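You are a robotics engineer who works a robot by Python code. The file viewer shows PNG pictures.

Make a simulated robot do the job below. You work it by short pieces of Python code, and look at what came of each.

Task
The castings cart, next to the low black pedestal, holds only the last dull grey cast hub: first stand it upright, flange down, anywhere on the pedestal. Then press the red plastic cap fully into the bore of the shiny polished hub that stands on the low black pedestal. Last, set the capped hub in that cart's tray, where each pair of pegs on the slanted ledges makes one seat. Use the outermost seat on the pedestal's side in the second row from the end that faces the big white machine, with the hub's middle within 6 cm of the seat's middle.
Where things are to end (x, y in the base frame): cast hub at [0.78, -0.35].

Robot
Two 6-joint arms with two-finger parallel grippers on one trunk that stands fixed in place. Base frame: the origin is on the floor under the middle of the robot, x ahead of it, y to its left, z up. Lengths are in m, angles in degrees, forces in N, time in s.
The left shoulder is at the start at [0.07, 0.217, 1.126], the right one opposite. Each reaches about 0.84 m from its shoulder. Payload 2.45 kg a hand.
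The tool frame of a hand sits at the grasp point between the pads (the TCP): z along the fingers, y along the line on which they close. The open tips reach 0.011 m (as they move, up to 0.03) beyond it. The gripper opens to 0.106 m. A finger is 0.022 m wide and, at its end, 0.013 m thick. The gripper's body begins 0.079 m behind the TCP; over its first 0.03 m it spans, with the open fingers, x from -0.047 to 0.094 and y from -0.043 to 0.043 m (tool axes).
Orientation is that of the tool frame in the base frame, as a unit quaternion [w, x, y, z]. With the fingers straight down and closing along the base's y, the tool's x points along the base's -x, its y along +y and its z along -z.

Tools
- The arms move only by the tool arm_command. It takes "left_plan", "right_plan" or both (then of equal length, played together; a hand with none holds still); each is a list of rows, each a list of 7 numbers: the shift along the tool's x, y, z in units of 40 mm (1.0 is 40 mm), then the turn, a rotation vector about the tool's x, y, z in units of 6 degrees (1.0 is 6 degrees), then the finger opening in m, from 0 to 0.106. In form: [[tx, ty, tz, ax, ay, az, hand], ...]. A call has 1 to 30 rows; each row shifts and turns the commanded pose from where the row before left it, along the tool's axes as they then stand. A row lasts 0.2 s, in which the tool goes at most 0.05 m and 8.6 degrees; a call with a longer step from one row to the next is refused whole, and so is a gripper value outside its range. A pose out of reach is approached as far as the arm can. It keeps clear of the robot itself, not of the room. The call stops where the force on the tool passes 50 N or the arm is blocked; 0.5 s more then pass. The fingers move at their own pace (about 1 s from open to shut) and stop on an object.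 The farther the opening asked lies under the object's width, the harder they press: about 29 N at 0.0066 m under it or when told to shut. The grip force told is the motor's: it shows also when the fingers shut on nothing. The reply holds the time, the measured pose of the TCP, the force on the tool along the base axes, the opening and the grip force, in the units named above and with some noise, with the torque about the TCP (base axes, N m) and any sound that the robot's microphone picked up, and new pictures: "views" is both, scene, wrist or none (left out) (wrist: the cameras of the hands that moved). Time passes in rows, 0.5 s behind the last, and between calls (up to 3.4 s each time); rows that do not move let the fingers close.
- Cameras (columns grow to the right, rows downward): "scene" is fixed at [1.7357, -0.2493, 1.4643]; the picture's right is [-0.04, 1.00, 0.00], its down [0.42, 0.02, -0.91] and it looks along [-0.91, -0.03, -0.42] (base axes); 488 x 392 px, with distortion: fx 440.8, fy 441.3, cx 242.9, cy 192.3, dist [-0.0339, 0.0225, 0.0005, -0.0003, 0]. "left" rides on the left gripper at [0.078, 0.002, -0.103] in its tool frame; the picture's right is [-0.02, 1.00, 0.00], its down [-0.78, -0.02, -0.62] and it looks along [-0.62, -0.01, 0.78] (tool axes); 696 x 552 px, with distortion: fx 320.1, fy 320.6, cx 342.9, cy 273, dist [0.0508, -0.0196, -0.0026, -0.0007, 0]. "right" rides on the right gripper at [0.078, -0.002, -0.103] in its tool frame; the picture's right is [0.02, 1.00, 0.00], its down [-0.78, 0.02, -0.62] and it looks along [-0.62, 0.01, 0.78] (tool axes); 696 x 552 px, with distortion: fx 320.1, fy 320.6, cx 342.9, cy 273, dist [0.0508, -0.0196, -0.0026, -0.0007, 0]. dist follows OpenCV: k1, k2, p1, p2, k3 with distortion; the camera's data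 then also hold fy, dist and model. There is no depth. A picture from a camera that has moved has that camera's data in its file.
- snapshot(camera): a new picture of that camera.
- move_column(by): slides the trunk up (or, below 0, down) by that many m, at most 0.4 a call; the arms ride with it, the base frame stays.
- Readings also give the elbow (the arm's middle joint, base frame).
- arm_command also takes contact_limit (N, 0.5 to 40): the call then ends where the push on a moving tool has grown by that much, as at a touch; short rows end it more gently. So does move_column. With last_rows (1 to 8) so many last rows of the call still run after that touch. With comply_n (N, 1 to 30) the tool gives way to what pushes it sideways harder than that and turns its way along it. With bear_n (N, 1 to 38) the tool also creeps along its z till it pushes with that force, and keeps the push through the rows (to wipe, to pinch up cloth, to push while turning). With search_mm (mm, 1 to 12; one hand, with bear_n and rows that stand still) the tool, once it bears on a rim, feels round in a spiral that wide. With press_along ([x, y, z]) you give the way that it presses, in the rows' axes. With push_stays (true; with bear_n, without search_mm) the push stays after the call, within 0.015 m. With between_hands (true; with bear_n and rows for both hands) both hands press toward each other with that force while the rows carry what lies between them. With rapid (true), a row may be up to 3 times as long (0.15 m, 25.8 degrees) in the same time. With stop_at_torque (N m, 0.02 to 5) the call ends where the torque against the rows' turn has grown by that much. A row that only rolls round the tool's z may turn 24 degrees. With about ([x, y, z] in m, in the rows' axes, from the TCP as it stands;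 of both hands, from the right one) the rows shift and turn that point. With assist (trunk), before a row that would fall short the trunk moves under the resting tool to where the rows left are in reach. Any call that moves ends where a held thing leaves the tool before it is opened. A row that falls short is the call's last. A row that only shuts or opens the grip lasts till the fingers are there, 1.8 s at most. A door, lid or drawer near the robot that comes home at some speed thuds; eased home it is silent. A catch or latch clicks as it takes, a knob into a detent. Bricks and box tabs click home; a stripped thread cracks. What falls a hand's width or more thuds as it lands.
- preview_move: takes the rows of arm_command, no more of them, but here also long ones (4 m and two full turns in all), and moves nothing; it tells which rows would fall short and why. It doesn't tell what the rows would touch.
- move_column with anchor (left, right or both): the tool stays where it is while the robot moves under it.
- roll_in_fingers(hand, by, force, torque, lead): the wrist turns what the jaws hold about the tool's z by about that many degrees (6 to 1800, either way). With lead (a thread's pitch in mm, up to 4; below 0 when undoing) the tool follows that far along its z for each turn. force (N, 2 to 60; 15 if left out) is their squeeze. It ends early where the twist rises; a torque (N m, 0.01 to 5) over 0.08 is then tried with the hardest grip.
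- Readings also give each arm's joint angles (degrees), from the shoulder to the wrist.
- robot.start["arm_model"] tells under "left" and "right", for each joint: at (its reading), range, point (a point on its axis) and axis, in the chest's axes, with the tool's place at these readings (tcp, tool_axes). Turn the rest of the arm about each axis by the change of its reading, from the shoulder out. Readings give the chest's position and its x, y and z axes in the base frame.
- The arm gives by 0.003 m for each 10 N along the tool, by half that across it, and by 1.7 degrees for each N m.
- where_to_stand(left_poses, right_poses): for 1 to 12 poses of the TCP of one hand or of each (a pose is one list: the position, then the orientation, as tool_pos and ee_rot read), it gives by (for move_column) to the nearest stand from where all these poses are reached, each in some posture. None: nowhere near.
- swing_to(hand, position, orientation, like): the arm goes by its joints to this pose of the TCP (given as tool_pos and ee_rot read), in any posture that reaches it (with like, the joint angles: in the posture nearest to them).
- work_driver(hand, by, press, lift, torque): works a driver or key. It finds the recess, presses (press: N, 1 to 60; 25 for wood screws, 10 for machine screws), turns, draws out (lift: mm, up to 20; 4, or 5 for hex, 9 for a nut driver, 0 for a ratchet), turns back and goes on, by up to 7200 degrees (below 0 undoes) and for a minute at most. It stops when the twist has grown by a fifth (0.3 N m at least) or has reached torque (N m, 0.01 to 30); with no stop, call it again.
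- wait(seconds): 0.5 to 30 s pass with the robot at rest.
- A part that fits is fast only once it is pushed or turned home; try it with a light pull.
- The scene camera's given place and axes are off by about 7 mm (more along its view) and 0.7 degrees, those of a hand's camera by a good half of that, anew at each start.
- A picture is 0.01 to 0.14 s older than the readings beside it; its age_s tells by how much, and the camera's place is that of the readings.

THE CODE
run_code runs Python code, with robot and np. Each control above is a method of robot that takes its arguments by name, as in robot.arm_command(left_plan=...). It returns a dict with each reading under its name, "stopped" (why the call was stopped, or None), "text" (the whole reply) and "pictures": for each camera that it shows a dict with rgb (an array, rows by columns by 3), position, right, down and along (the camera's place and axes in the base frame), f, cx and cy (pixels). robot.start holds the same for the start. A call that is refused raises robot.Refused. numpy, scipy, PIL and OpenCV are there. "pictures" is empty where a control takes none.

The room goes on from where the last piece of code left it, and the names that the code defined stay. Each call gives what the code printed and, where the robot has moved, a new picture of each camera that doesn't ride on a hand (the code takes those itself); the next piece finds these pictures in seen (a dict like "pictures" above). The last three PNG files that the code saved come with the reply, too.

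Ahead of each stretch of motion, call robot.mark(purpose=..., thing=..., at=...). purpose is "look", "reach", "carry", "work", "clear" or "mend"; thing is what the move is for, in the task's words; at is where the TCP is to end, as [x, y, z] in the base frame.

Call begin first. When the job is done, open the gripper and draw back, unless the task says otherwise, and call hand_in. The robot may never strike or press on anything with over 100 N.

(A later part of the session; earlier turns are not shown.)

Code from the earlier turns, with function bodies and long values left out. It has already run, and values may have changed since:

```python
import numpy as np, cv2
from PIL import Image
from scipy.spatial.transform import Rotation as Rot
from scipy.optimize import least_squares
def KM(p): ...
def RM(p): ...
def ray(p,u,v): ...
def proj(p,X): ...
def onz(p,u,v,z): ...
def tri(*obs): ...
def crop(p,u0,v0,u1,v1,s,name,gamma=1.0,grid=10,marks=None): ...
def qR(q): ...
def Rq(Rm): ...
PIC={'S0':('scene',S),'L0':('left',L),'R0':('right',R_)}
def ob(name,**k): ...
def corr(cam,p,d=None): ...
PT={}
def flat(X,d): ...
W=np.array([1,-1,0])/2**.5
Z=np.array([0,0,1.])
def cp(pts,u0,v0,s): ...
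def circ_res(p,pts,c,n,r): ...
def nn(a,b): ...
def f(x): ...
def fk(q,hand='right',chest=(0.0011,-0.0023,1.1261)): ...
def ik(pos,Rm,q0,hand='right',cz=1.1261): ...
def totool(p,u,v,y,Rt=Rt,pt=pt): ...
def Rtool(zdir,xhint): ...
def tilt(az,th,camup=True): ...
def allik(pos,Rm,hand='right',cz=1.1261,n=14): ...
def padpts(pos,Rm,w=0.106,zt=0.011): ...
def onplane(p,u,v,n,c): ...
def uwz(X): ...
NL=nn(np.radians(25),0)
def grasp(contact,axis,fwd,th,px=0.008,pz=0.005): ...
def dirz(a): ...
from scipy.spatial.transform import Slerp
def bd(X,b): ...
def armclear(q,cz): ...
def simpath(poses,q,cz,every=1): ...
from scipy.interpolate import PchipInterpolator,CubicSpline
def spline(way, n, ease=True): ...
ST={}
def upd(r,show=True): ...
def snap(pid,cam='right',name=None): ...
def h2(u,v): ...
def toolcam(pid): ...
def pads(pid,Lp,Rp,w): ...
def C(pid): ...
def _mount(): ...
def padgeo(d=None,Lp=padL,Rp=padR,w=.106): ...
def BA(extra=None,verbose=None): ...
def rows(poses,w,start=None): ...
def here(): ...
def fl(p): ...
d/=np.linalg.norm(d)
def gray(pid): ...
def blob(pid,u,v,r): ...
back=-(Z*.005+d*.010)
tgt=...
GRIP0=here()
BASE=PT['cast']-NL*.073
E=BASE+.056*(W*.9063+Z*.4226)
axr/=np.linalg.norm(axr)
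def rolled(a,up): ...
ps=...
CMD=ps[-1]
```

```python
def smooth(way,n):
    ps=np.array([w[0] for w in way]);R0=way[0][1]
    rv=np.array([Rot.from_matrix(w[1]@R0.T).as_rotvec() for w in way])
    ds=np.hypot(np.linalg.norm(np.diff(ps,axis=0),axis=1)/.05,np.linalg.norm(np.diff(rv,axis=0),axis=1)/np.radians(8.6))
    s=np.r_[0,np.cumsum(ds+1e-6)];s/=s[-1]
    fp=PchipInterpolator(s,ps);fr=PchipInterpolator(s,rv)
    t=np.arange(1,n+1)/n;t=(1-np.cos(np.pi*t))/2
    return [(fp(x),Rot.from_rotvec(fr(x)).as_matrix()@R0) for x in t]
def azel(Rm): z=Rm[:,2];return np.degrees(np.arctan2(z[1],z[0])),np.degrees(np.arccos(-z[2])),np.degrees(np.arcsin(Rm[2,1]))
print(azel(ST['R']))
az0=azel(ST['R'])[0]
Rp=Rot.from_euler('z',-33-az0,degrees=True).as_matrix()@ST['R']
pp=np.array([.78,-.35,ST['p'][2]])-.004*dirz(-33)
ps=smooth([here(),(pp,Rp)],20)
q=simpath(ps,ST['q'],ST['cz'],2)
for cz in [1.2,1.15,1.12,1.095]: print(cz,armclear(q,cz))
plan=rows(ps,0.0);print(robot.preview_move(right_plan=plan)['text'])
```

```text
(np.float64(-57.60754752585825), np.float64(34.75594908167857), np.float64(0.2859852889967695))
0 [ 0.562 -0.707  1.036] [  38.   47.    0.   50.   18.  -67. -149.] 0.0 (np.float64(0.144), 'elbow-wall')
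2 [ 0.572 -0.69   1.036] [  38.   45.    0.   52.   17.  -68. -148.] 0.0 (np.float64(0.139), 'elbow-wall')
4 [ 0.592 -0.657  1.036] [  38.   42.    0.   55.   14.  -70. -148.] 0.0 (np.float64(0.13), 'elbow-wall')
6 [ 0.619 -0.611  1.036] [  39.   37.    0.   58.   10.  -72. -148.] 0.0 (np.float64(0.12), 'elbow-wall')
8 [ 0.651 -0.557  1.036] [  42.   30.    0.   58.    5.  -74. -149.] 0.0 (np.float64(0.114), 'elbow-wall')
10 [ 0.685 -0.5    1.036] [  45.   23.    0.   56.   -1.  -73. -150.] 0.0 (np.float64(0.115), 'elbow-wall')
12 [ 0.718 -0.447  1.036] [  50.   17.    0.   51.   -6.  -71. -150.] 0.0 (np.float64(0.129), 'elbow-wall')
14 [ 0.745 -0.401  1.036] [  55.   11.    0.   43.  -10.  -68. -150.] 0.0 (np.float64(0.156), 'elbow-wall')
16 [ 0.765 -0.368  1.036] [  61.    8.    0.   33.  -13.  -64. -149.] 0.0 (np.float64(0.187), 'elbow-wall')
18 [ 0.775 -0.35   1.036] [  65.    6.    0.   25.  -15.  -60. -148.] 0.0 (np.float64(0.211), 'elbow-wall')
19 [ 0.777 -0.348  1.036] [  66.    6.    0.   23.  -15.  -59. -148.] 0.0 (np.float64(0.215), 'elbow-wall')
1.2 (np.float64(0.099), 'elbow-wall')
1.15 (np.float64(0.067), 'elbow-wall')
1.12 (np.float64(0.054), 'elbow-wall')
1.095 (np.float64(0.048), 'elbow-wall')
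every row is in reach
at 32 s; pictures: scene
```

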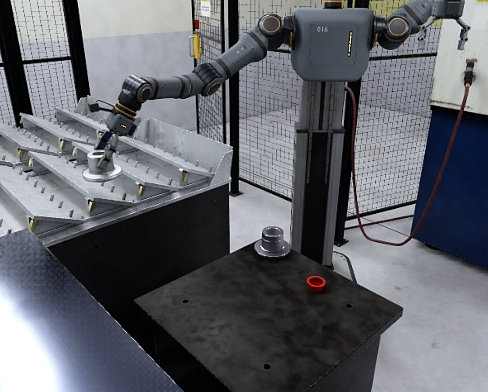

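```python
pp[2]=1.018
ps=smooth([here(),(pp,Rp)],20)
robot.mark(purpose='carry',thing='dull grey cast hub',at=[float(pp[0]),float(pp[1]),0.796])
upd(robot.arm_command(right_plan=rows(ps,0.0)))
print(ST['p']-pp)
snap('R15',name='b.png')
```

```text
time_s: 37.6
right_tool_pos: [0.7755, -0.3468, 1.015]
right_ee_rot: [0.086, 0.916, -0.268, 0.287]
right_force: [0.6, -0.9, -23.3]
right_moment: [0.03, 0.04, 0.0]
right_width: 0.0688
right_grasp_force: 28.3
right_joint angles: [60.6, 6.0, 0.0, 30.9, -14.9, -61.0, -148.1]
right_elbow: [0.3413, -0.2475, 1.2212]
right joints allow a turn about the tool's z of: [320.0, -20.0]
trunk travel left (down, up): [-0.811, 0.129]
chest position: [0.0081, -0.0015, 1.3369]
[-0.00114532  0.00102144 -0.003     ]
at 38 s; pictures: scene, b.png
```

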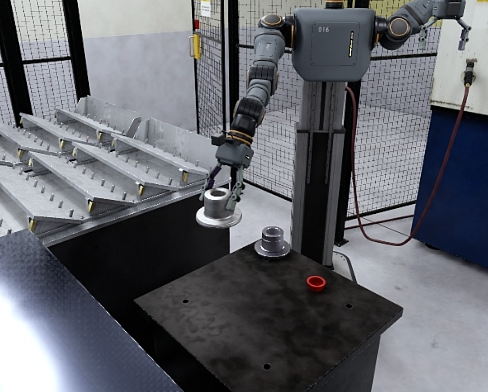

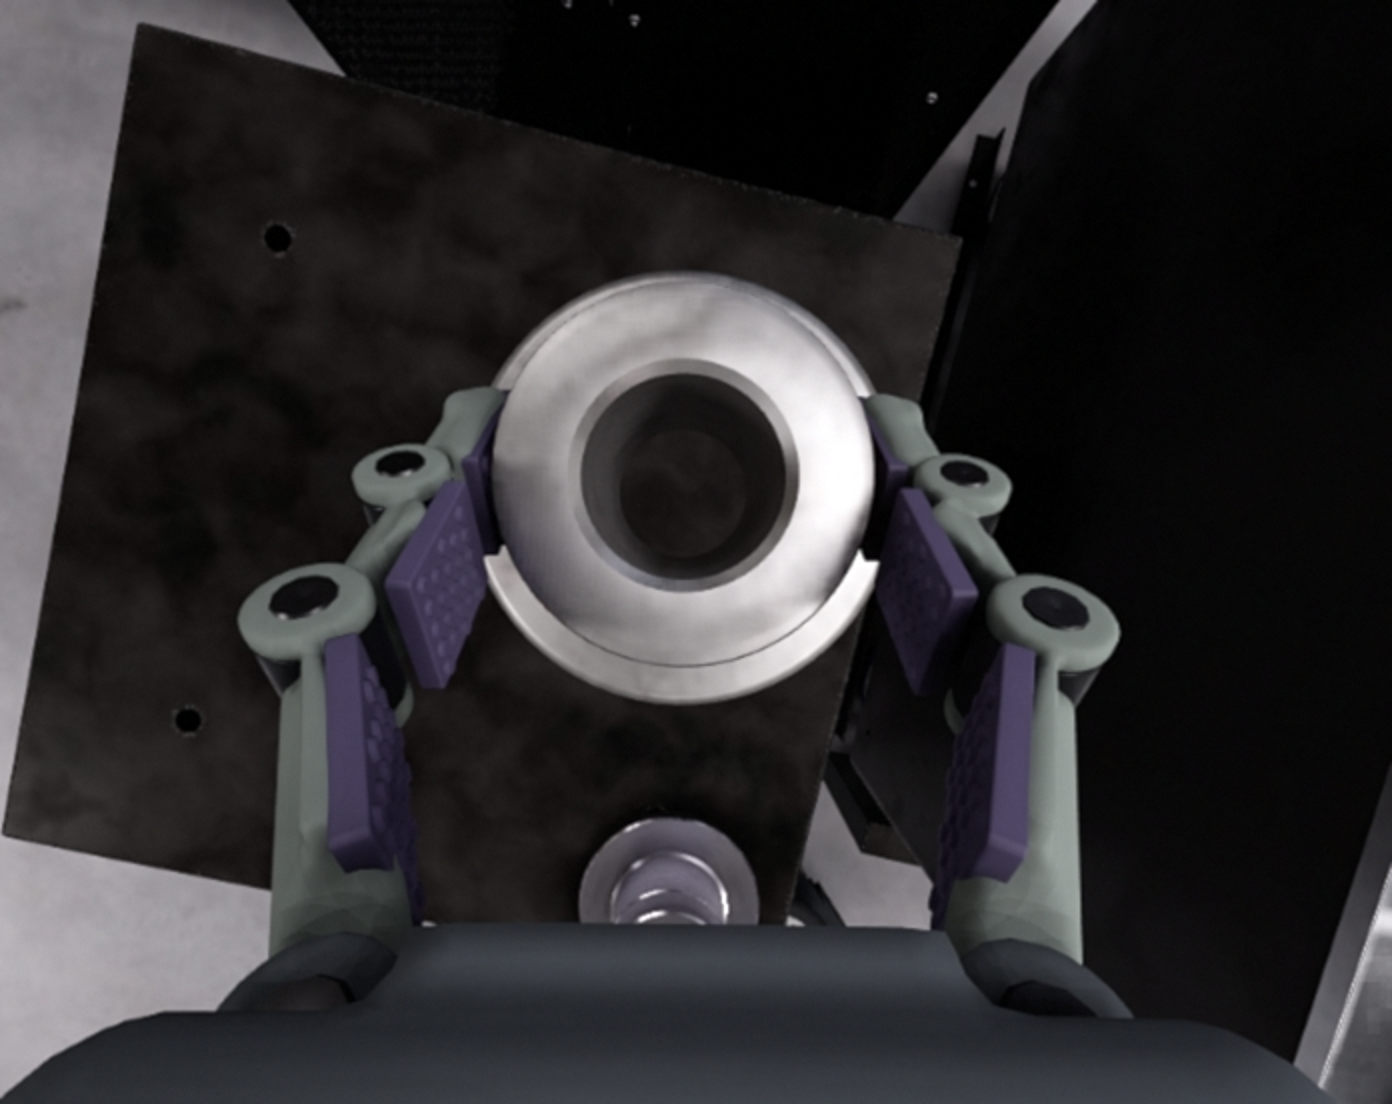

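```python
ob('holeB',R15=h2(278,238));ob('holeC',R15=h2(188,720));ob('pedF',R15=h2(139,23));ob('pedR',R15=h2(3,833));ob('pedL',R15=h2(962,238),S0=(132.8,299.8))
BA(flat,['holeA','holeB','holeC','pedF','pedR','pedL','pol','cast'])
zped=np.mean([PT[k][2] for k in ['holeA','holeB','holeC']]);print(zped)
upd(robot.move_column(by=-(ST['p'][2]-(zped+.061)-.014)))
snap('R16',name='a.png')
```

```text
scene [  0.3  -1.3 -10.3] [ 0.37 -0.32 -0.19]
left [1.7 1.8 2.8] [-0.22  0.33  0.29]
right [1.5 2.5 8.7] [-0.38 -0.18  0.06]
R0 [-0.  -0.   0.1] [ 0.01 -0.02 -0.03]
R1 [-0.1 -0.1 -0.1] [ 0.01 -0.03  0.08]
R15 [0.1 0.2 0.1] [-0.06  0.03 -0.04]
holeA [ 0.8211 -0.4392  0.7302] [('S0', [0.1, 0.2]), ('R0', [-0.1, 0.1]), ('L0', [-0.0, -0.3])]
holeB [ 1.0345 -0.227   0.7305] [('S0', [0.1, 0.4]), ('R0', [0.3, -0.1]), ('L0', [0.1, -0.0]), ('R15', [0.3, -0.1])]
holeC [ 0.8221 -0.0139  0.7304] [('S0', [0.1, 0.2]), ('L0', [0.3, 0.2]), ('R15', [0.3, 0.0])]
pedF [ 1.1719 -0.227   0.7298] [('R0', [-0.4, 0.6]), ('L0', [-0.2, -0.1]), ('R15', [-0.1, 0.2])]
pedR [0.8227 0.1249 0.729 ] [('S0', [-0.3, -0.3]), ('L0', [-0.1, 0.6]), ('R15', [-0.2, 0.2])]
pedL [ 0.8219 -0.5782  0.7294] [('R15', [-0.0, 0.0]), ('S0', [-0.0, -0.0])]
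pol [ 0.5629 -0.2088  0.8006] [('S0', [-0.2, -0.1]), ('R0', [0.0, 0.1]), ('L0', [0.1, -0.1])]
cast [ 0.5449 -0.6972  0.9852] [('S0', [0.7, -0.3]), ('R0', [-0.4, -0.1]), ('R1', [-0.1, 0.0])]
pads [[0.0124, -0.0002, 0.0084], [-0.0088, -0.0001, 0.0079], [0.0136, 0.0, -0.019], [-0.0072, 0.0002, -0.019]] cost 20.46069054053756
0.730359101917414
time_s: 40.9
right_tool_pos: [0.7753, -0.3458, 0.8076]
right_ee_rot: [0.086, 0.916, -0.268, 0.287]
right_force: [0.6, -0.2, -22.8]
right_moment: [0.04, 0.05, 0.02]
right_width: 0.0688
right_grasp_force: 28.3
right_joint angles: [61.3, 6.0, 0.0, 29.5, -15.0, -60.2, -147.9]
right_elbow: [0.3436, -0.2468, 1.0138]
trunk travel left (down, up): [-0.602, 0.338]
chest position: [0.0082, -0.0015, 1.131]
at 41 s; pictures: scene, a.png
```

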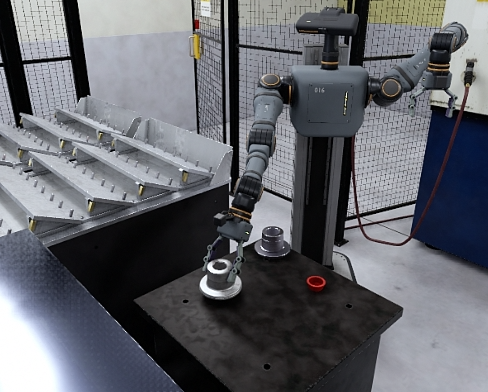

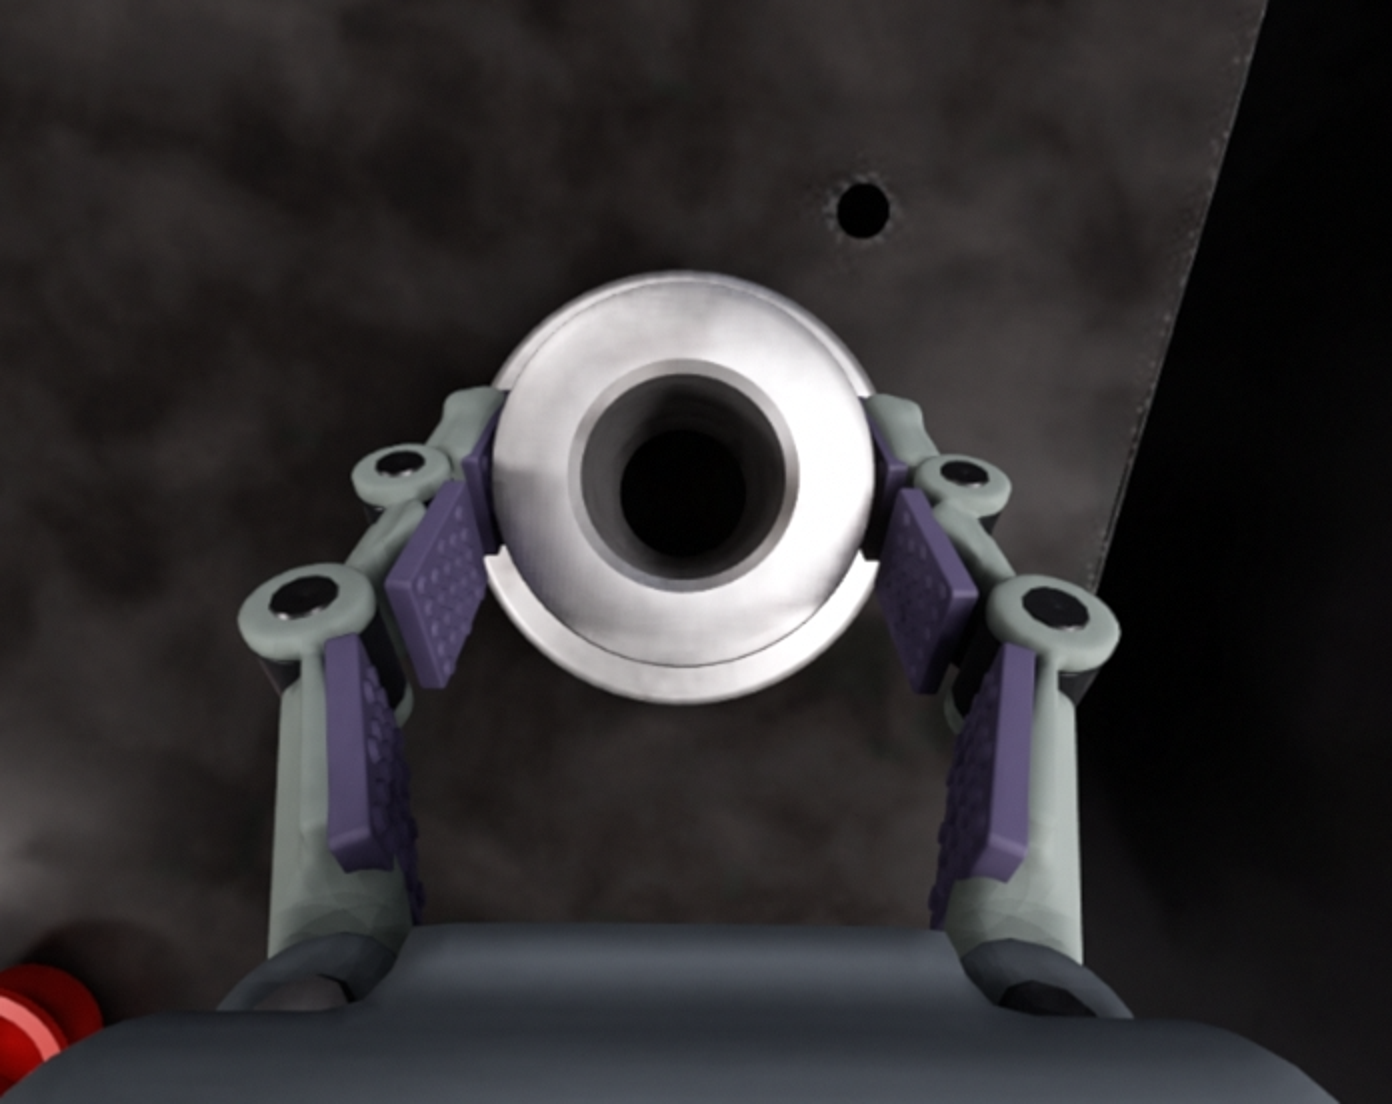

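```python
tgt=(ST['p']+np.array([.002,-.002,-.026]),ST['R'])
upd(robot.arm_command(right_plan=rows(spline([here(),tgt],7,ease=False),0.0),contact_limit=16))
print(ST['r']['stopped'])
snap('R17',name='a.png')
```

```text
time_s: 42.8
right_tool_pos: [0.7747, -0.3469, 0.7953]
right_ee_rot: [0.083, 0.915, -0.269, 0.288]
right_force: [0.7, 1.4, -14.9]
right_moment: [0.06, -0.01, 0.03]
right_width: 0.0685
right_grasp_force: 28.2
right_joint angles: [62.1, 6.0, 0.0, 25.3, -15.4, -56.8, -146.7]
right_elbow: [0.3455, -0.2479, 1.0191]
right hand out of reach, approached as far as the arm can: row 7 (row 7: the arm is stretched; short by 0.004 m and 0.0 degrees)
right joints allow a turn about the tool's z of: [310.0, -30.0]
trunk travel left (down, up): [-0.605, 0.335]
chest position: [0.0078, -0.0012, 1.1318]
stopped in row 7 (right hand): the force on the tool changed by as much as was asked; the commanded pose now lies on the row's line, as far along as the tool got
stopped in row 7 (right hand): the force on the tool changed by as much as was asked; the commanded pose now lies on the row's line, as far along as the tool got
at 43 s; pictures: scene, a.png
```

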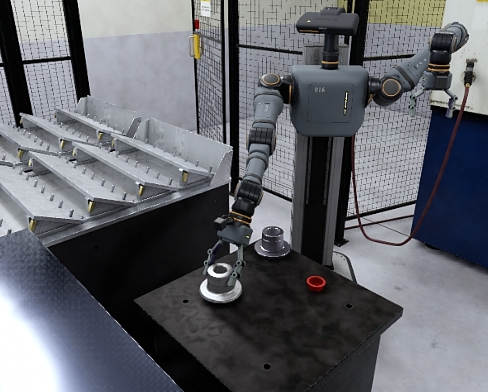

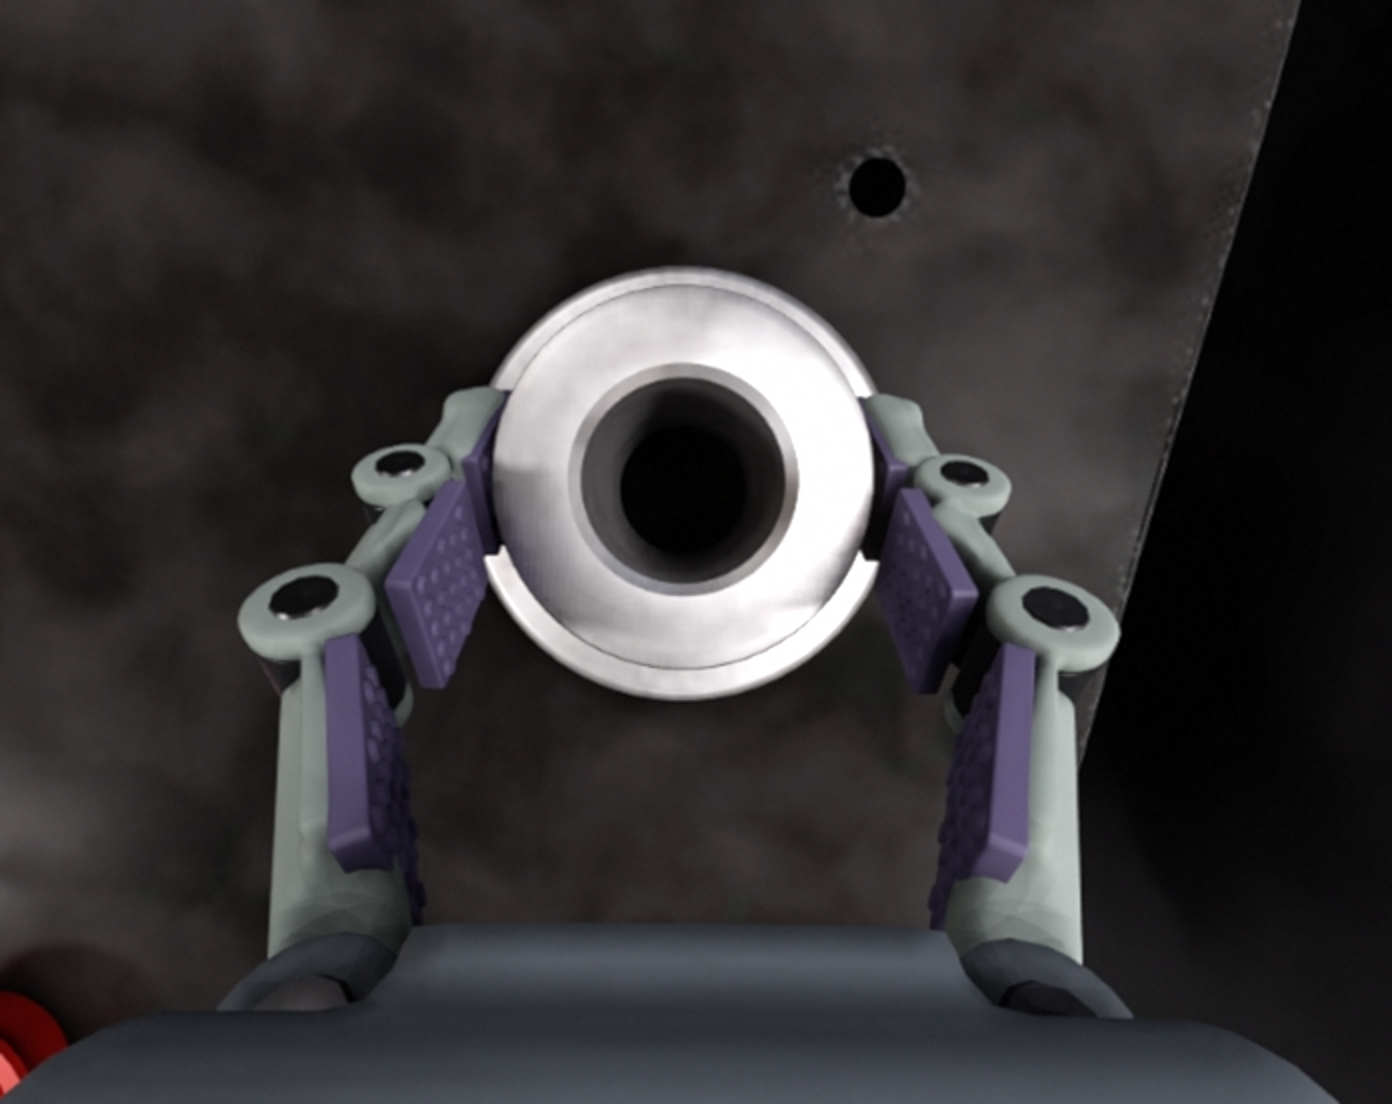

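```python
ob('holeA',R16=h2(863,210),R17=h2(877,186.5))
BA(flat,['holeA','pol'])
zped=np.mean([PT[k][2] for k in ['holeA','holeB','holeC']]);print('zped',zped)
crop(C('R16'),0,465,70,552,12,'a.png',0.7,10)
crop(C('R15'),280,395,390,470,12,'b.png',0.8,10)
ctop2=cp([(345,470),(375,390),(470,335),(610,318),(760,350),(880,425),(925,520),(890,595),(800,648),(680,665),(540,648),(420,585),(365,525)],295,265,30)
cbot=cp([(470,745),(560,795),(670,815),(770,785),(830,720)],295,265,30)
rb=[h2(*a) for a in [(10,967),(35,964),(65,972),(90,992),(101,1015)]];rt=[h2(*a) for a in [(0,987),(25,997),(50,1020),(65,1042)]]
def f(x):
    c=x[:3];b=np.array([x[0],x[1],zped])
    return np.concatenate([circ_res(C('S0'),ctop2,c,Z,x[3]),circ_res(C('S0'),cbot,b,Z,x[4])*.5,circ_res(C('R16'),rb,b,Z,x[4]),circ_res(C('R16'),rt,c,Z,x[3])])*1000
s=least_squares(f,[.74,-.095,.755,.027,.02]);print(s.x.round(4),s.fun.round(1));CAP=s.x[:3].copy()
```

```text
scene [  0.5  -1.4 -10.4] [ 0.38 -0.32 -0.2 ]
left [1.8 1.7 2.5] [-0.22  0.33  0.3 ]
right [1.5 2.5 8.3] [-0.38 -0.18  0.04]
R0 [-0.  -0.   0.1] [ 0.01 -0.02 -0.03]
R1 [-0.1 -0.1 -0.1] [ 0.01 -0.03  0.08]
R15 [0.1 0.3 0.1] [-0.07  0.03 -0.05]
R16 [-0.1 -0.   0. ] [ 0.   -0.01 -0.  ]
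R17 [ 0.1 -0.  -0. ] [0.01 0.01 0.  ]
holeA [ 0.8207 -0.4389  0.7304] [('S0', [0.2, 0.2]), ('R0', [-0.0, 0.1]), ('L0', [-0.0, -0.4]), ('R16', [-0.1, -0.0]), ('R17', [0.1, -0.0])]
pol [ 0.5626 -0.2086  0.8008] [('S0', [-0.2, -0.1]), ('R0', [0.0, 0.1]), ('L0', [0.1, -0.1])]
pads [[0.0126, -0.0002, 0.0081], [-0.0086, -0.0001, 0.0076], [0.0138, 0.0, -0.0192], [-0.007, 0.0002, -0.0192]] cost 20.546346901042952
zped 0.7304995101541177
[ 0.7431 -0.0913  0.7487  0.0265  0.02  ] [-0.3  0.2  0.4  0.4 -0.1 -0.3 -0.2 -0.4 -0.3 -0.4 -0.1 -0.7 -0.7  0.3
  1.3  1.9  1.1  0.1 -0.1 -0.5 -0.8 -0.6 -0.4  0.7  0.9  0.4  0.5]
at 43 s; pictures: a.png, b.png
```

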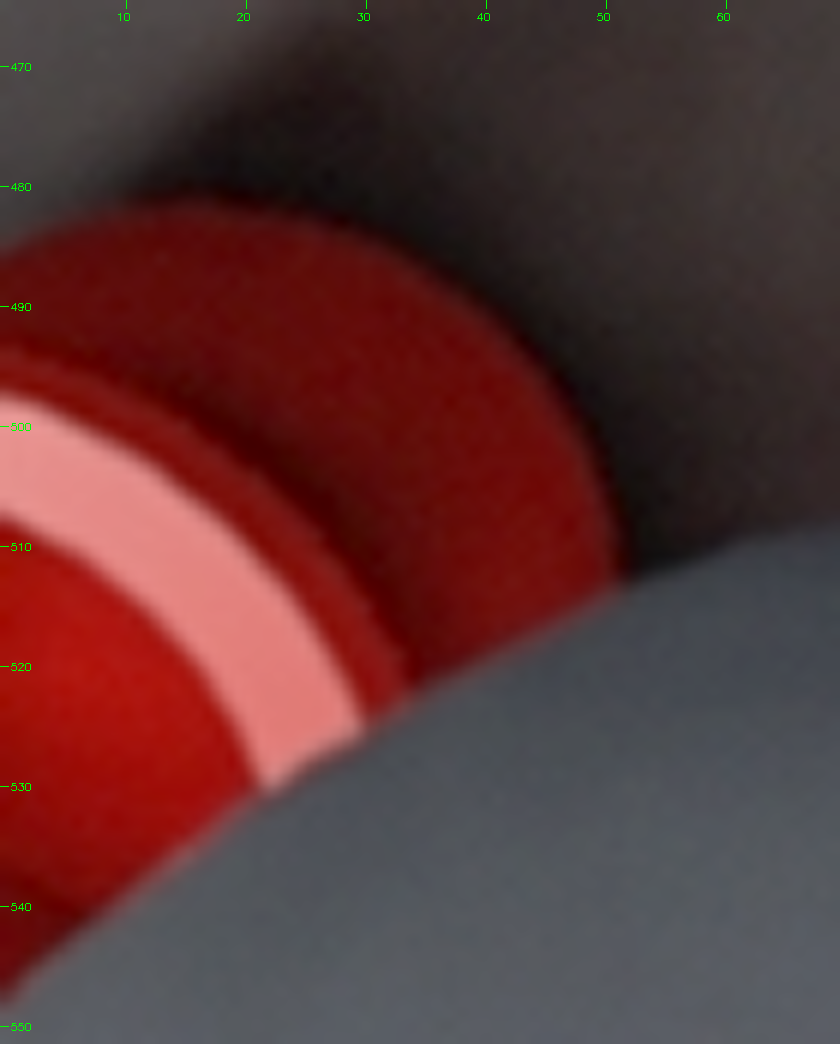

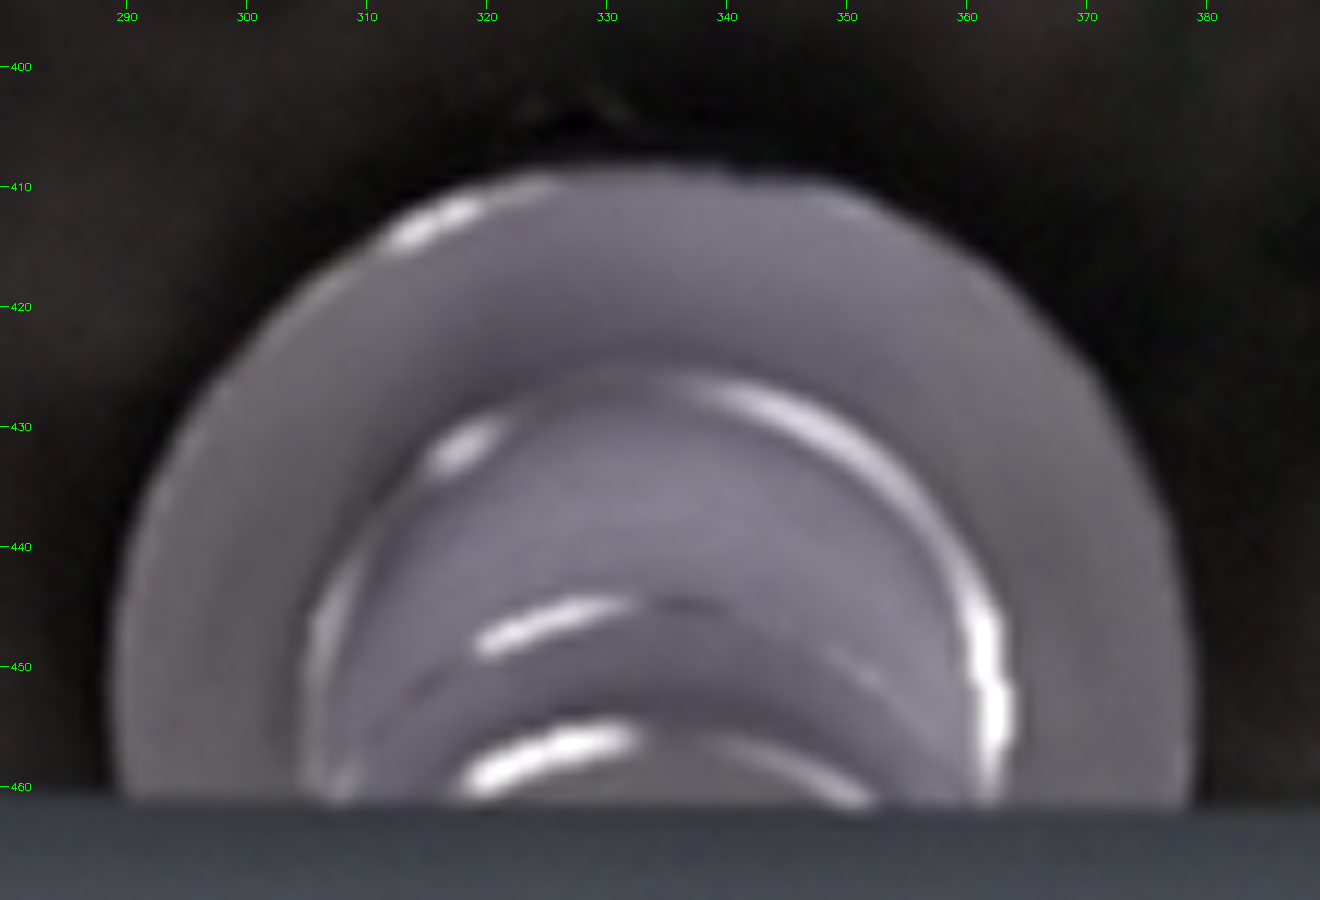

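```python
CAP[2]=0.7503
CPT=(-0.003,0.020)
pc_,Rc=grasp(CAP-Z*.0015,Z,dirz(-15),35,px=CPT[0],pz=CPT[1])
ph_,_=grasp(PT['pol']+Z*.012,Z,dirz(-15),35,px=CPT[0],pz=CPT[1])
pre=pc_+Z*.04
p0,R0=here()
way=[here(),(p0+Z*.045-dirz(-33)*.012,R0),(np.array([.745,-.25,.855]),Slerp([0,1],Rot.from_matrix([R0,Rc]))(.45).as_matrix()),(pre,Rc)]
ps=spline(way,12)
q=simpath(ps+[(pc_,Rc)],ST['q'],ST['cz'],2)
simpath(spline([(pc_+Z*.08,Rc),(ph_+Z*.03,Rc),(ph_,Rc)],6),q,ST['cz'],2)
ws=[.092]*2+[.092]*5+list(np.linspace(.09,.076,7))
plan=rows([here()]*2+ps,ws)
pv=robot.preview_move(right_plan=plan)['text'];print(pv)
```

```text
0 [ 0.772 -0.346  0.808] [  64.    6.    0.   24.  -15.  -57. -147.] 0.0 (np.float64(0.052), 'elbow-wall')
2 [ 0.761 -0.332  0.845] [  57.    5.    0.   43.  -14.  -69. -150.] 0.0 (np.float64(0.041), 'elbow-wall')
4 [ 0.747 -0.267  0.855] [  51.   -1.    0.   56.  -16.  -75. -154.] 0.0 (np.float64(0.063), 'elbow-wall')
6 [ 0.741 -0.207  0.852] [  48.   -7.    0.   59.  -19.  -76. -155.] 0.0 (np.float64(0.092), 'elbow-wall')
8 [ 0.736 -0.15   0.836] [  47.  -12.    0.   58.  -23.  -74. -155.] 0.0 (np.float64(0.121), 'elbow-wall')
10 [ 0.734 -0.099  0.813] [  47.  -17.    0.   52.  -27.  -69. -152.] 0.0 (np.float64(0.14), 'wrist-ped')
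12 [ 0.734 -0.089  0.767] [  47.  -17.    0.   43.  -29.  -61. -149.] 0.0 (np.float64(0.094), 'wrist-ped')
0 [ 0.703 -0.109  0.851] [  41.  -19.    0.   70.  -28.  -79. -159.] 0.0 (np.float64(0.152), 'upper-wall')
2 [ 0.59  -0.183  0.86 ] [  19.  -17.    0.  107.  -24.  -91. -172.] 1.8 (np.float64(0.154), 'fore-wall')
3 [ 0.559 -0.203  0.861] [  15.  -13.    0.  115.  -20.  -94. -172.] 5.6 (np.float64(0.132), 'fore-wall')
4 [ 0.554 -0.206  0.856] [  13.  -12.    0.  116.  -19.  -94. -172.] 5.3 (np.float64(0.129), 'fore-wall')
5 [ 0.554 -0.206  0.831] [  10.  -13.    0.  114.  -20.  -89. -172.] 2.2 (np.float64(0.13), 'fore-wall')
every row is in reach
at 43 s; pictures: scene
```

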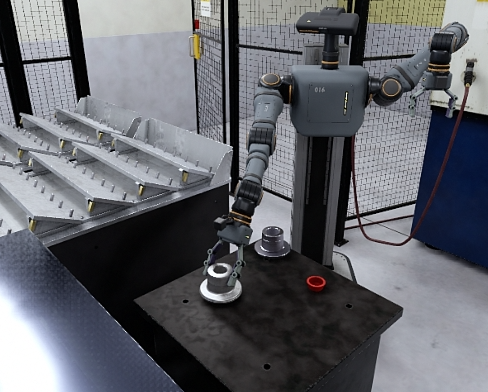

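```python
for az in [-25,-35,-45]:
    ph_,Rh=grasp(PT['pol']+Z*.012,Z,dirz(az),35,px=CPT[0],pz=CPT[1])
    qq,e=ik(ph_,Rh,[10,-13,0,114,-20,-89,-165],cz=ST['cz']);print(az,qq.round(0),round(e,1),fk(qq,chest=(0,0,ST['cz']))[2][3].round(3))
    print('  ',robot.preview_move(right_plan=rows([(p0+Z*.05,R0),(pre,Rc),(pc_+Z*.09,Rc),(ph_+Z*.03,Rh),(ph_,Rh)],.08))['text'])
# vertical tool at the polished hub
for az in [-30,-45,-60,-90]:
  for cz in [1.131,1.25,1.34]:
    Rv=tilt(az,0);qq,e=ik(PT['pol']-Z*.01,Rv,[10,-13,0,100,-20,-100,-150],cz=cz);print('vert',az,cz,qq.round(0),round(e,1),armclear(qq,cz))
```

```text
-25 [  11.  -19.    0.  112.  -31.  -88. -166.] 0.0 [ 0.154 -0.121  0.862]
   right hand would fall short: row 3, 4, 5 (row 3: the arm would meet the robot's body; short by 0.046 m and 0.0 degrees; the last pose is in reach with the trunk moved by 0.25 m; with assist the robot looks for a place from which the rows are in reach)
-35 [  13.  -22.    0.  108.  -40.  -88. -157.] 0.0 [ 0.16  -0.103  0.871]
   right hand would fall short: row 3, 4, 5 (row 3: the arm would meet the robot's body; short by 0.046 m and 0.0 degrees; the last pose is in reach with the trunk moved by 0.3 m; with assist the robot looks for a place from which the rows are in reach)
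-45 [  16.  -23.    0.  103.  -46.  -91. -146.] 4.1 [ 0.175 -0.099  0.878]
   right hand would fall short: row 3, 4, 5 (row 3: the arm would meet the robot's body; short by 0.046 m and 0.0 degrees; no clear posture reaches the last pose from here; it does with the tool turned by [17.0, -17.0, 17.0] degrees about the base axes; with assist the robot looks for a place from which the rows are in reach)
vert -30 1.131 [  33.   -1.    0.   82.   -1. -115. -150.] 0.0 (np.float64(0.066), 'elbow-wall')
vert -30 1.25 [  29.   -1.    0.   67.   -1.  -96. -150.] 0.0 (np.float64(0.072), 'elbow-wall')
vert -30 1.34 [  32.   -1.    0.   45.   -1.  -78. -149.] 0.0 (np.float64(0.11), 'elbow-wall')
vert -45 1.131 [  33.   -1.    0.   82.   -1. -115. -135.] 0.0 (np.float64(0.066), 'elbow-wall')
vert -45 1.25 [  29.   -1.    0.   67.   -1.  -96. -135.] 0.0 (np.float64(0.072), 'elbow-wall')
vert -45 1.34 [  32.   -1.    0.   45.   -1.  -78. -134.] 0.0 (np.float64(0.11), 'elbow-wall')
vert -60 1.131 [  33.   -1.    0.   82.   -1. -115. -120.] 0.0 (np.float64(0.066), 'elbow-wall')
vert -60 1.25 [  29.   -1.    0.   67.   -1.  -96. -120.] 0.0 (np.float64(0.072), 'elbow-wall')
vert -60 1.34 [  32.   -1.    0.   45.   -1.  -78. -119.] 0.0 (np.float64(0.11), 'elbow-wall')
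vert -90 1.131 [  33.   -1.    0.   82.   -1. -115.  -90.] 0.0 (np.float64(0.066), 'elbow-wall')
vert -90 1.25 [ 29.  -1.   0.  67.  -1. -96. -90.] 0.0 (np.float64(0.072), 'elbow-wall')
vert -90 1.34 [ 32.  -1.   0.  45.  -1. -78. -89.] 0.0 (np.float64(0.11), 'elbow-wall')
at 43 s; pictures: scene
```

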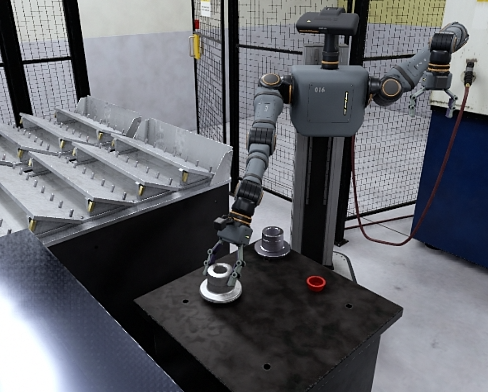

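```python
def pv(poses,dz=0):
    t=robot.preview_move(right_plan=rows([(p-Z*dz,Rm) for p,Rm in poses],.08))['text']
    return 'ok' if t.startswith('every') else t[t.find('row'):][:75]
for th in [26,29]:
  for az in [-4,-10]:
    pc_,Rc=grasp(CAP-Z*.0015,Z,dirz(az),th,px=CPT[0],pz=CPT[1])
    qq,e=ik(pc_,Rc,[47,-17,0,43,-29,-61,-149],cz=ST['cz'])
    print(th,az,qq.round(0),round(e,1),pv([(p0+Z*.05,R0),(pc_+Z*.04,Rc),(pc_,Rc),(pc_+Z*.04,Rc),(pc_+Z*.08,Rc)]))
  for az in [-18,-25]:
    ph_,Rh=grasp(PT['pol']+Z*.012,Z,dirz(az),th,px=CPT[0],pz=CPT[1])
    for dz in [0,.06,.12,.18,.22]:
        qq,e=ik(ph_+Z*.03,Rh,[10,-13,0,114,-20,-89,-165],cz=ST['cz']+dz)
        print('   hub',th,az,dz,qq.round(0),round(e,1),pv([(p0+Z*(.05+dz),R0),(ph_,Rh),(ph_+Z*.04,Rh)],dz))
```

```text
26 -4 [  56.  -13.    0.   32.  -14.  -64. -163.] 0.0 ok
26 -10 [  58.  -14.    0.   29.  -18.  -64. -155.] 0.0 ok
   hub 26 -18 0 [  21.  -11.    0.  110.  -19. -105. -170.] 0.0 row 2, 3 (row 2: the arm would meet the robot's body; short by 0.006 m and 
   hub 26 -18 0.06 [  15.  -10.    0.  106.  -17.  -96. -167.] 0.0 row 3 (row 3: the arm would meet the robot's body; short by 0.02 m and 0.0 
   hub 26 -18 0.12 [  11.   -9.    0.  100.  -16.  -86. -165.] 0.0 ok
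   hub 26 -18 0.18 [   9.   -7.    0.   92.  -15.  -76. -162.] 0.0 ok
   hub 26 -18 0.22 [   8.   -7.    0.   85.  -15.  -69. -160.] 0.0 ok
   hub 26 -25 0 [  22.  -13.    0.  108.  -25. -105. -164.] 0.0 row 2, 3 (row 2: the arm would meet the robot's body; short by 0.018 m and 
   hub 26 -25 0.06 [  16.  -12.    0.  105.  -23.  -96. -161.] 0.0 row 2, 3 (row 2: the arm would meet the robot's body; short by 0.014 m and 
   hub 26 -25 0.12 [  12.  -11.    0.   99.  -21.  -86. -158.] 0.0 row 3 (row 3: the arm would meet the robot's body; short by 0.036 m and 0.0
   hub 26 -25 0.18 [  10.   -9.    0.   91.  -20.  -77. -155.] 0.0 ok
   hub 26 -25 0.22 [   9.   -8.    0.   84.  -20.  -70. -152.] 0.0 ok
29 -4 [  51.  -14.    0.   40.  -16.  -64. -164.] 0.0 ok
29 -10 [  53.  -15.    0.   37.  -20.  -64. -156.] 0.0 ok
   hub 29 -18 0 [  19.  -12.    0.  112.  -21. -101. -171.] 0.0 row 2, 3 (row 2: the arm would meet the robot's body; short by 0.014 m and 
   hub 29 -18 0.06 [  13.  -11.    0.  108.  -19.  -92. -168.] 0.0 row 2, 3 (row 2: the arm would meet the robot's body; short by 0.004 m and 
   hub 29 -18 0.12 [   9.  -10.    0.  102.  -18.  -82. -165.] 0.0 row 3 (row 3: the arm would meet the robot's body; short by 0.004 m and 0.0
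   hub 29 -18 0.18 [   7.   -8.    0.   94.  -17.  -73. -162.] 0.0 ok
   hub 29 -18 0.22 [   6.   -7.    0.   87.  -17.  -66. -160.] 0.0 ok
   hub 29 -25 0 [  19.  -15.    0.  110.  -27. -101. -166.] 0.0 row 2, 3 (row 2: the arm would meet the robot's body; short by 0.028 m and 
   hub 29 -25 0.06 [  13.  -14.    0.  106.  -25.  -92. -162.] 0.0 row 2, 3 (row 2: the arm would meet the robot's body; short by 0.025 m and 
   hub 29 -25 0.12 [  10.  -12.    0.  100.  -24.  -83. -158.] 0.0 row 2, 3 (row 2: the arm would meet the robot's body; short by 0.013 m and 
   hub 29 -25 0.18 [   8.  -10.    0.   92.  -23.  -73. -155.] 0.0 row 3 (row 3: the arm would meet the robot's body; short by 0.022 m and 0.0
   hub 29 -25 0.22 [   7.   -9.    0.   85.  -22.  -67. -152.] 0.0 ok
at 43 s; pictures: scene
```

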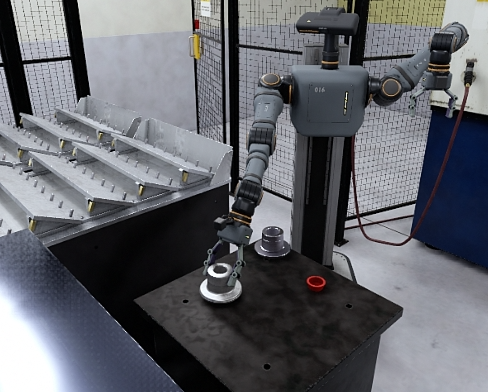

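```python
TH=27
pc_,Rc=grasp(CAP-Z*.0015,Z,dirz(-6),TH,px=CPT[0],pz=CPT[1])
pre=pc_+Z*.035
p0,R0=here()
robot.mark(purpose='clear',thing='dull grey cast hub',at=fl(p0+Z*.05))
upd(robot.arm_command(right_plan=[[0,0,0,0,0,0,.094]]),False)
p0,R0=here();print(p0,ST['r']['right_force'],ST['r']['right_width'])
way=[here(),(p0+Z*.05-dirz(-33)*.012,R0),(np.array([.748,-.25,.862]),Slerp([0,1],Rot.from_matrix([R0,Rc]))(.45).as_matrix()),(pre,Rc)]
ps=spline(way,13)
plan=rows(ps,[.094]*6+list(np.linspace(.09,.072,7)))
t=robot.preview_move(right_plan=plan)['text'];print(t);assert t.startswith('every')
robot.mark(purpose='reach',thing='red plastic cap',at=fl(pc_))
upd(robot.arm_command(right_plan=plan));print(ST['p']-pre)
snap('R18',name='a.png')
```

```text
[ 0.7724 -0.3468  0.7937] [0.5, 0.5, 0.5] 0.094
every row is in reach
time_s: 49.6
right_tool_pos: [0.7408, -0.0914, 0.8012]
right_ee_rot: [0.012, 0.971, -0.051, 0.233]
right_force: [0.5, 0.5, 0.4]
right_moment: [0.0, -0.03, 0.02]
right_width: 0.0718
right_grasp_force: 0.0
right_joint angles: [54.7, -13.9, 0.0, 40.9, -15.9, -70.5, -162.5]
right_elbow: [0.3233, -0.1439, 0.9917]
right joints allow a turn about the tool's z of: [330.0, -10.0]
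trunk travel left (down, up): [-0.605, 0.335]
chest position: [0.0036, 0.0026, 1.1324]
[ 0.0040806 -0.0007267 -0.0017821]
at 50 s; pictures: scene, a.png
```

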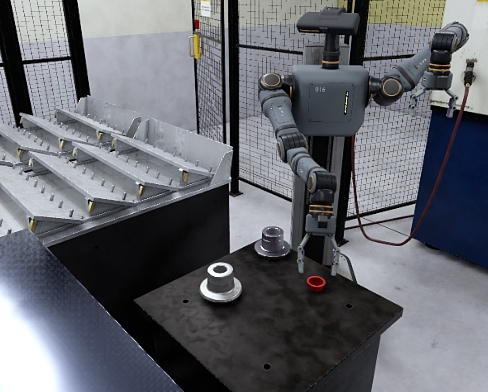

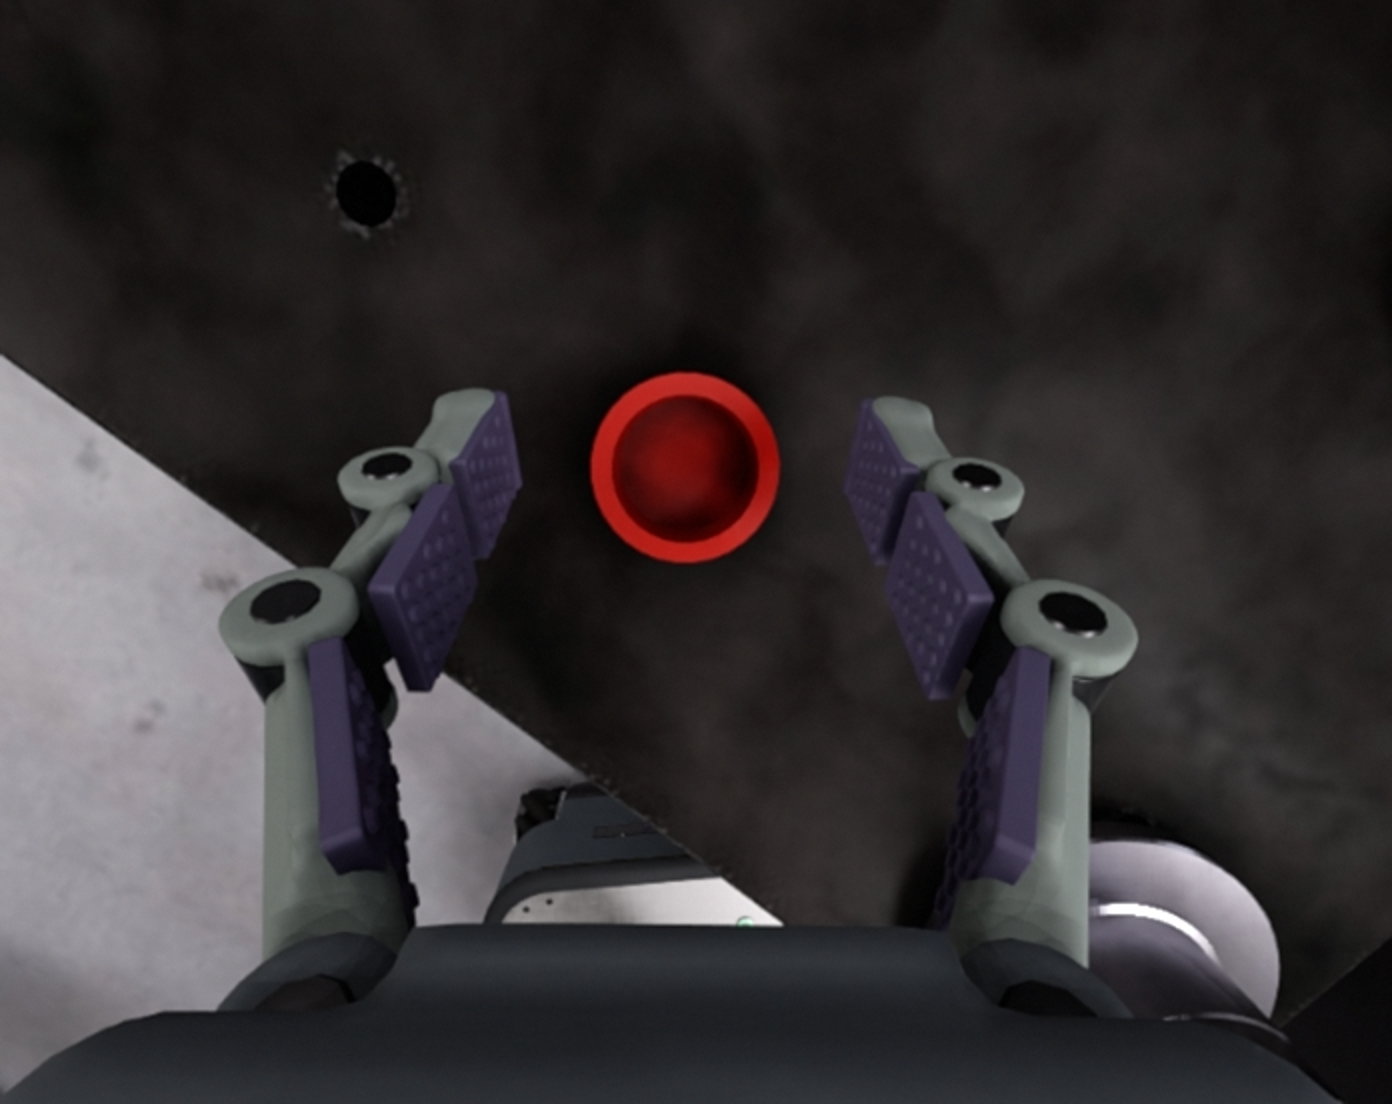

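```python
def rededge(pid,u,v,r0,r1,n=48,angs=None):
    a=PIC[pid][1]['rgb'].astype(np.float32);g=a[...,0]-(a[...,1]+a[...,2])/2;out=[]
    for t in (angs if angs is not None else np.linspace(0,2*np.pi,n,endpoint=False)):
        rs=np.arange(r0,r1,.1);xs=(u+rs*np.cos(t)).astype(np.float32);ys=(v+rs*np.sin(t)).astype(np.float32)
        pr=cv2.remap(g,xs[None],ys[None],cv2.INTER_LINEAR)[0];k=np.argmin(np.gradient(cv2.GaussianBlur(pr[None],(0,0),6)[0]));out.append((xs[k],ys[k]))
    return np.array(out)
ob('holeC',R18=h2(366,193))
e18=rededge('R18',342.5,233.5,41,55)
ob('cap',R18=tuple(e18.mean(0)),S0=(315.65,280.9))
BA(flat,['holeC','cap','pol'])
zped=np.mean([PT[k][2] for k in ['holeA','holeB','holeC']]);print('zped',zped)
rt=cp([(0,393),(100,437),(200,490),(300,600),(365,728)],0,465,12);rt2=cp([(0,340),(130,392),(250,470),(350,570),(410,680)],0,465,12)
rb=cp([(0,250),(100,212),(200,200),(350,228),(480,300),(575,420),(622,570)],0,465,12)
def f(x):
    c=x[:3];b=np.array([x[0],x[1],zped])
    return np.concatenate([circ_res(C('S0'),ctop2,c,Z,x[3])*.5,circ_res(C('R16'),rb,b,Z,x[4])*.5,circ_res(C('R16'),rt,c,Z,x[3]),circ_res(C('R16'),rt2,c-Z*x[5],Z,x[3]),circ_res(C('R18'),e18,c,Z,x[3])])*1000
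s=least_squares(f,[.74,-.095,.755,.027,.02,.003]);print(s.x.round(4),np.abs(s.fun).max());CAP=s.x[:3].copy();RCAP=s.x[3]
```

```text
scene [ 0.4 -1.1 -9.6] [ 0.39 -0.33 -0.19]
left [1.3 1.8 3. ] [-0.22  0.33  0.3 ]
right [1.4 2.5 8.5] [-0.37 -0.17  0.04]
R0 [-0.1  0.   0.1] [ 0.01 -0.03 -0.03]
R1 [-0.  -0.1 -0.1] [ 0.01 -0.03  0.08]
R15 [0.2 0.2 0.2] [-0.06  0.05 -0.04]
R16 [-0. -0.  0.] [ 0. -0. -0.]
R17 [ 0.1 -0.  -0.1] [0.01 0.01 0.  ]
R18 [-0.1  0.  -0. ] [ 0.   -0.01 -0.01]
holeC [ 0.8219 -0.0143  0.7304] [('S0', [0.1, 0.3]), ('L0', [0.2, 0.2]), ('R15', [0.4, -0.0]), ('R18', [-0.1, 0.0])]
cap [ 0.7446 -0.0924  0.7496] [('R18', [-0.0, -0.0]), ('S0', [-0.2, -0.0])]
pol [ 0.5626 -0.2088  0.8007] [('S0', [-0.1, -0.2]), ('R0', [-0.0, 0.1]), ('L0', [0.1, -0.1])]
pads [[0.0125, -0.0002, 0.0082], [-0.0087, -0.0001, 0.0078], [0.0137, 0.0, -0.0191], [-0.0071, 0.0002, -0.0191]] cost 20.734060256105156
zped 0.7304241969504192
[ 0.7438 -0.0922  0.7494  0.0252  0.0192  0.0022] 0.7250861448488619
at 50 s; pictures: none, as the robot has not moved
```

```python
CAP=np.array([.7442,-.0923,.7495]);CPT=(-0.002,0.0195)
pc_,Rc=grasp(CAP-Z*.001,Z,dirz(-6),TH,px=CPT[0],pz=CPT[1])
robot.mark(purpose='reach',thing='red plastic cap',at=fl(pc_))
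upd(robot.arm_command(right_plan=rows(spline([here(),(pc_,Rc)],5),[.0718,.068,.064,.064,.064])));print(ST['p']-pc_)
snap('R19',name='a.png')
p=C('R19');e=rededge('R19',342.5,245,50,70);print(e.mean(0))
s=least_squares(lambda x:circ_res(p,e,x,Z,RCAP)*1000,CAP);print('cap in tool',(ST['R'].T@(s.x-ST['p'])).round(4),s.x.round(4),np.abs(s.fun).max())
```

```text
time_s: 51.1
right_tool_pos: [0.735, -0.0931, 0.7662]
right_ee_rot: [0.013, 0.972, -0.051, 0.23]
right_force: [0.3, 0.3, 0.0]
right_moment: [0.02, 0.02, -0.04]
right_width: 0.0639
right_grasp_force: 0.0
right_joint angles: [53.7, -13.4, 0.0, 36.8, -16.2, -65.5, -161.5]
right_elbow: [0.3218, -0.1433, 0.9841]
right joints allow a turn about the tool's z of: [330.0, -10.0]
trunk travel left (down, up): [-0.605, 0.335]
chest position: [0.0035, 0.0026, 1.1324]
[-0.00216793 -0.0015391  -0.00058261]
[341.90085 244.135  ]
cap in tool [-0.004   0.0015  0.0151] [ 0.738  -0.0949  0.751 ] 4.991093136279854
at 51 s; pictures: scene, a.png
```

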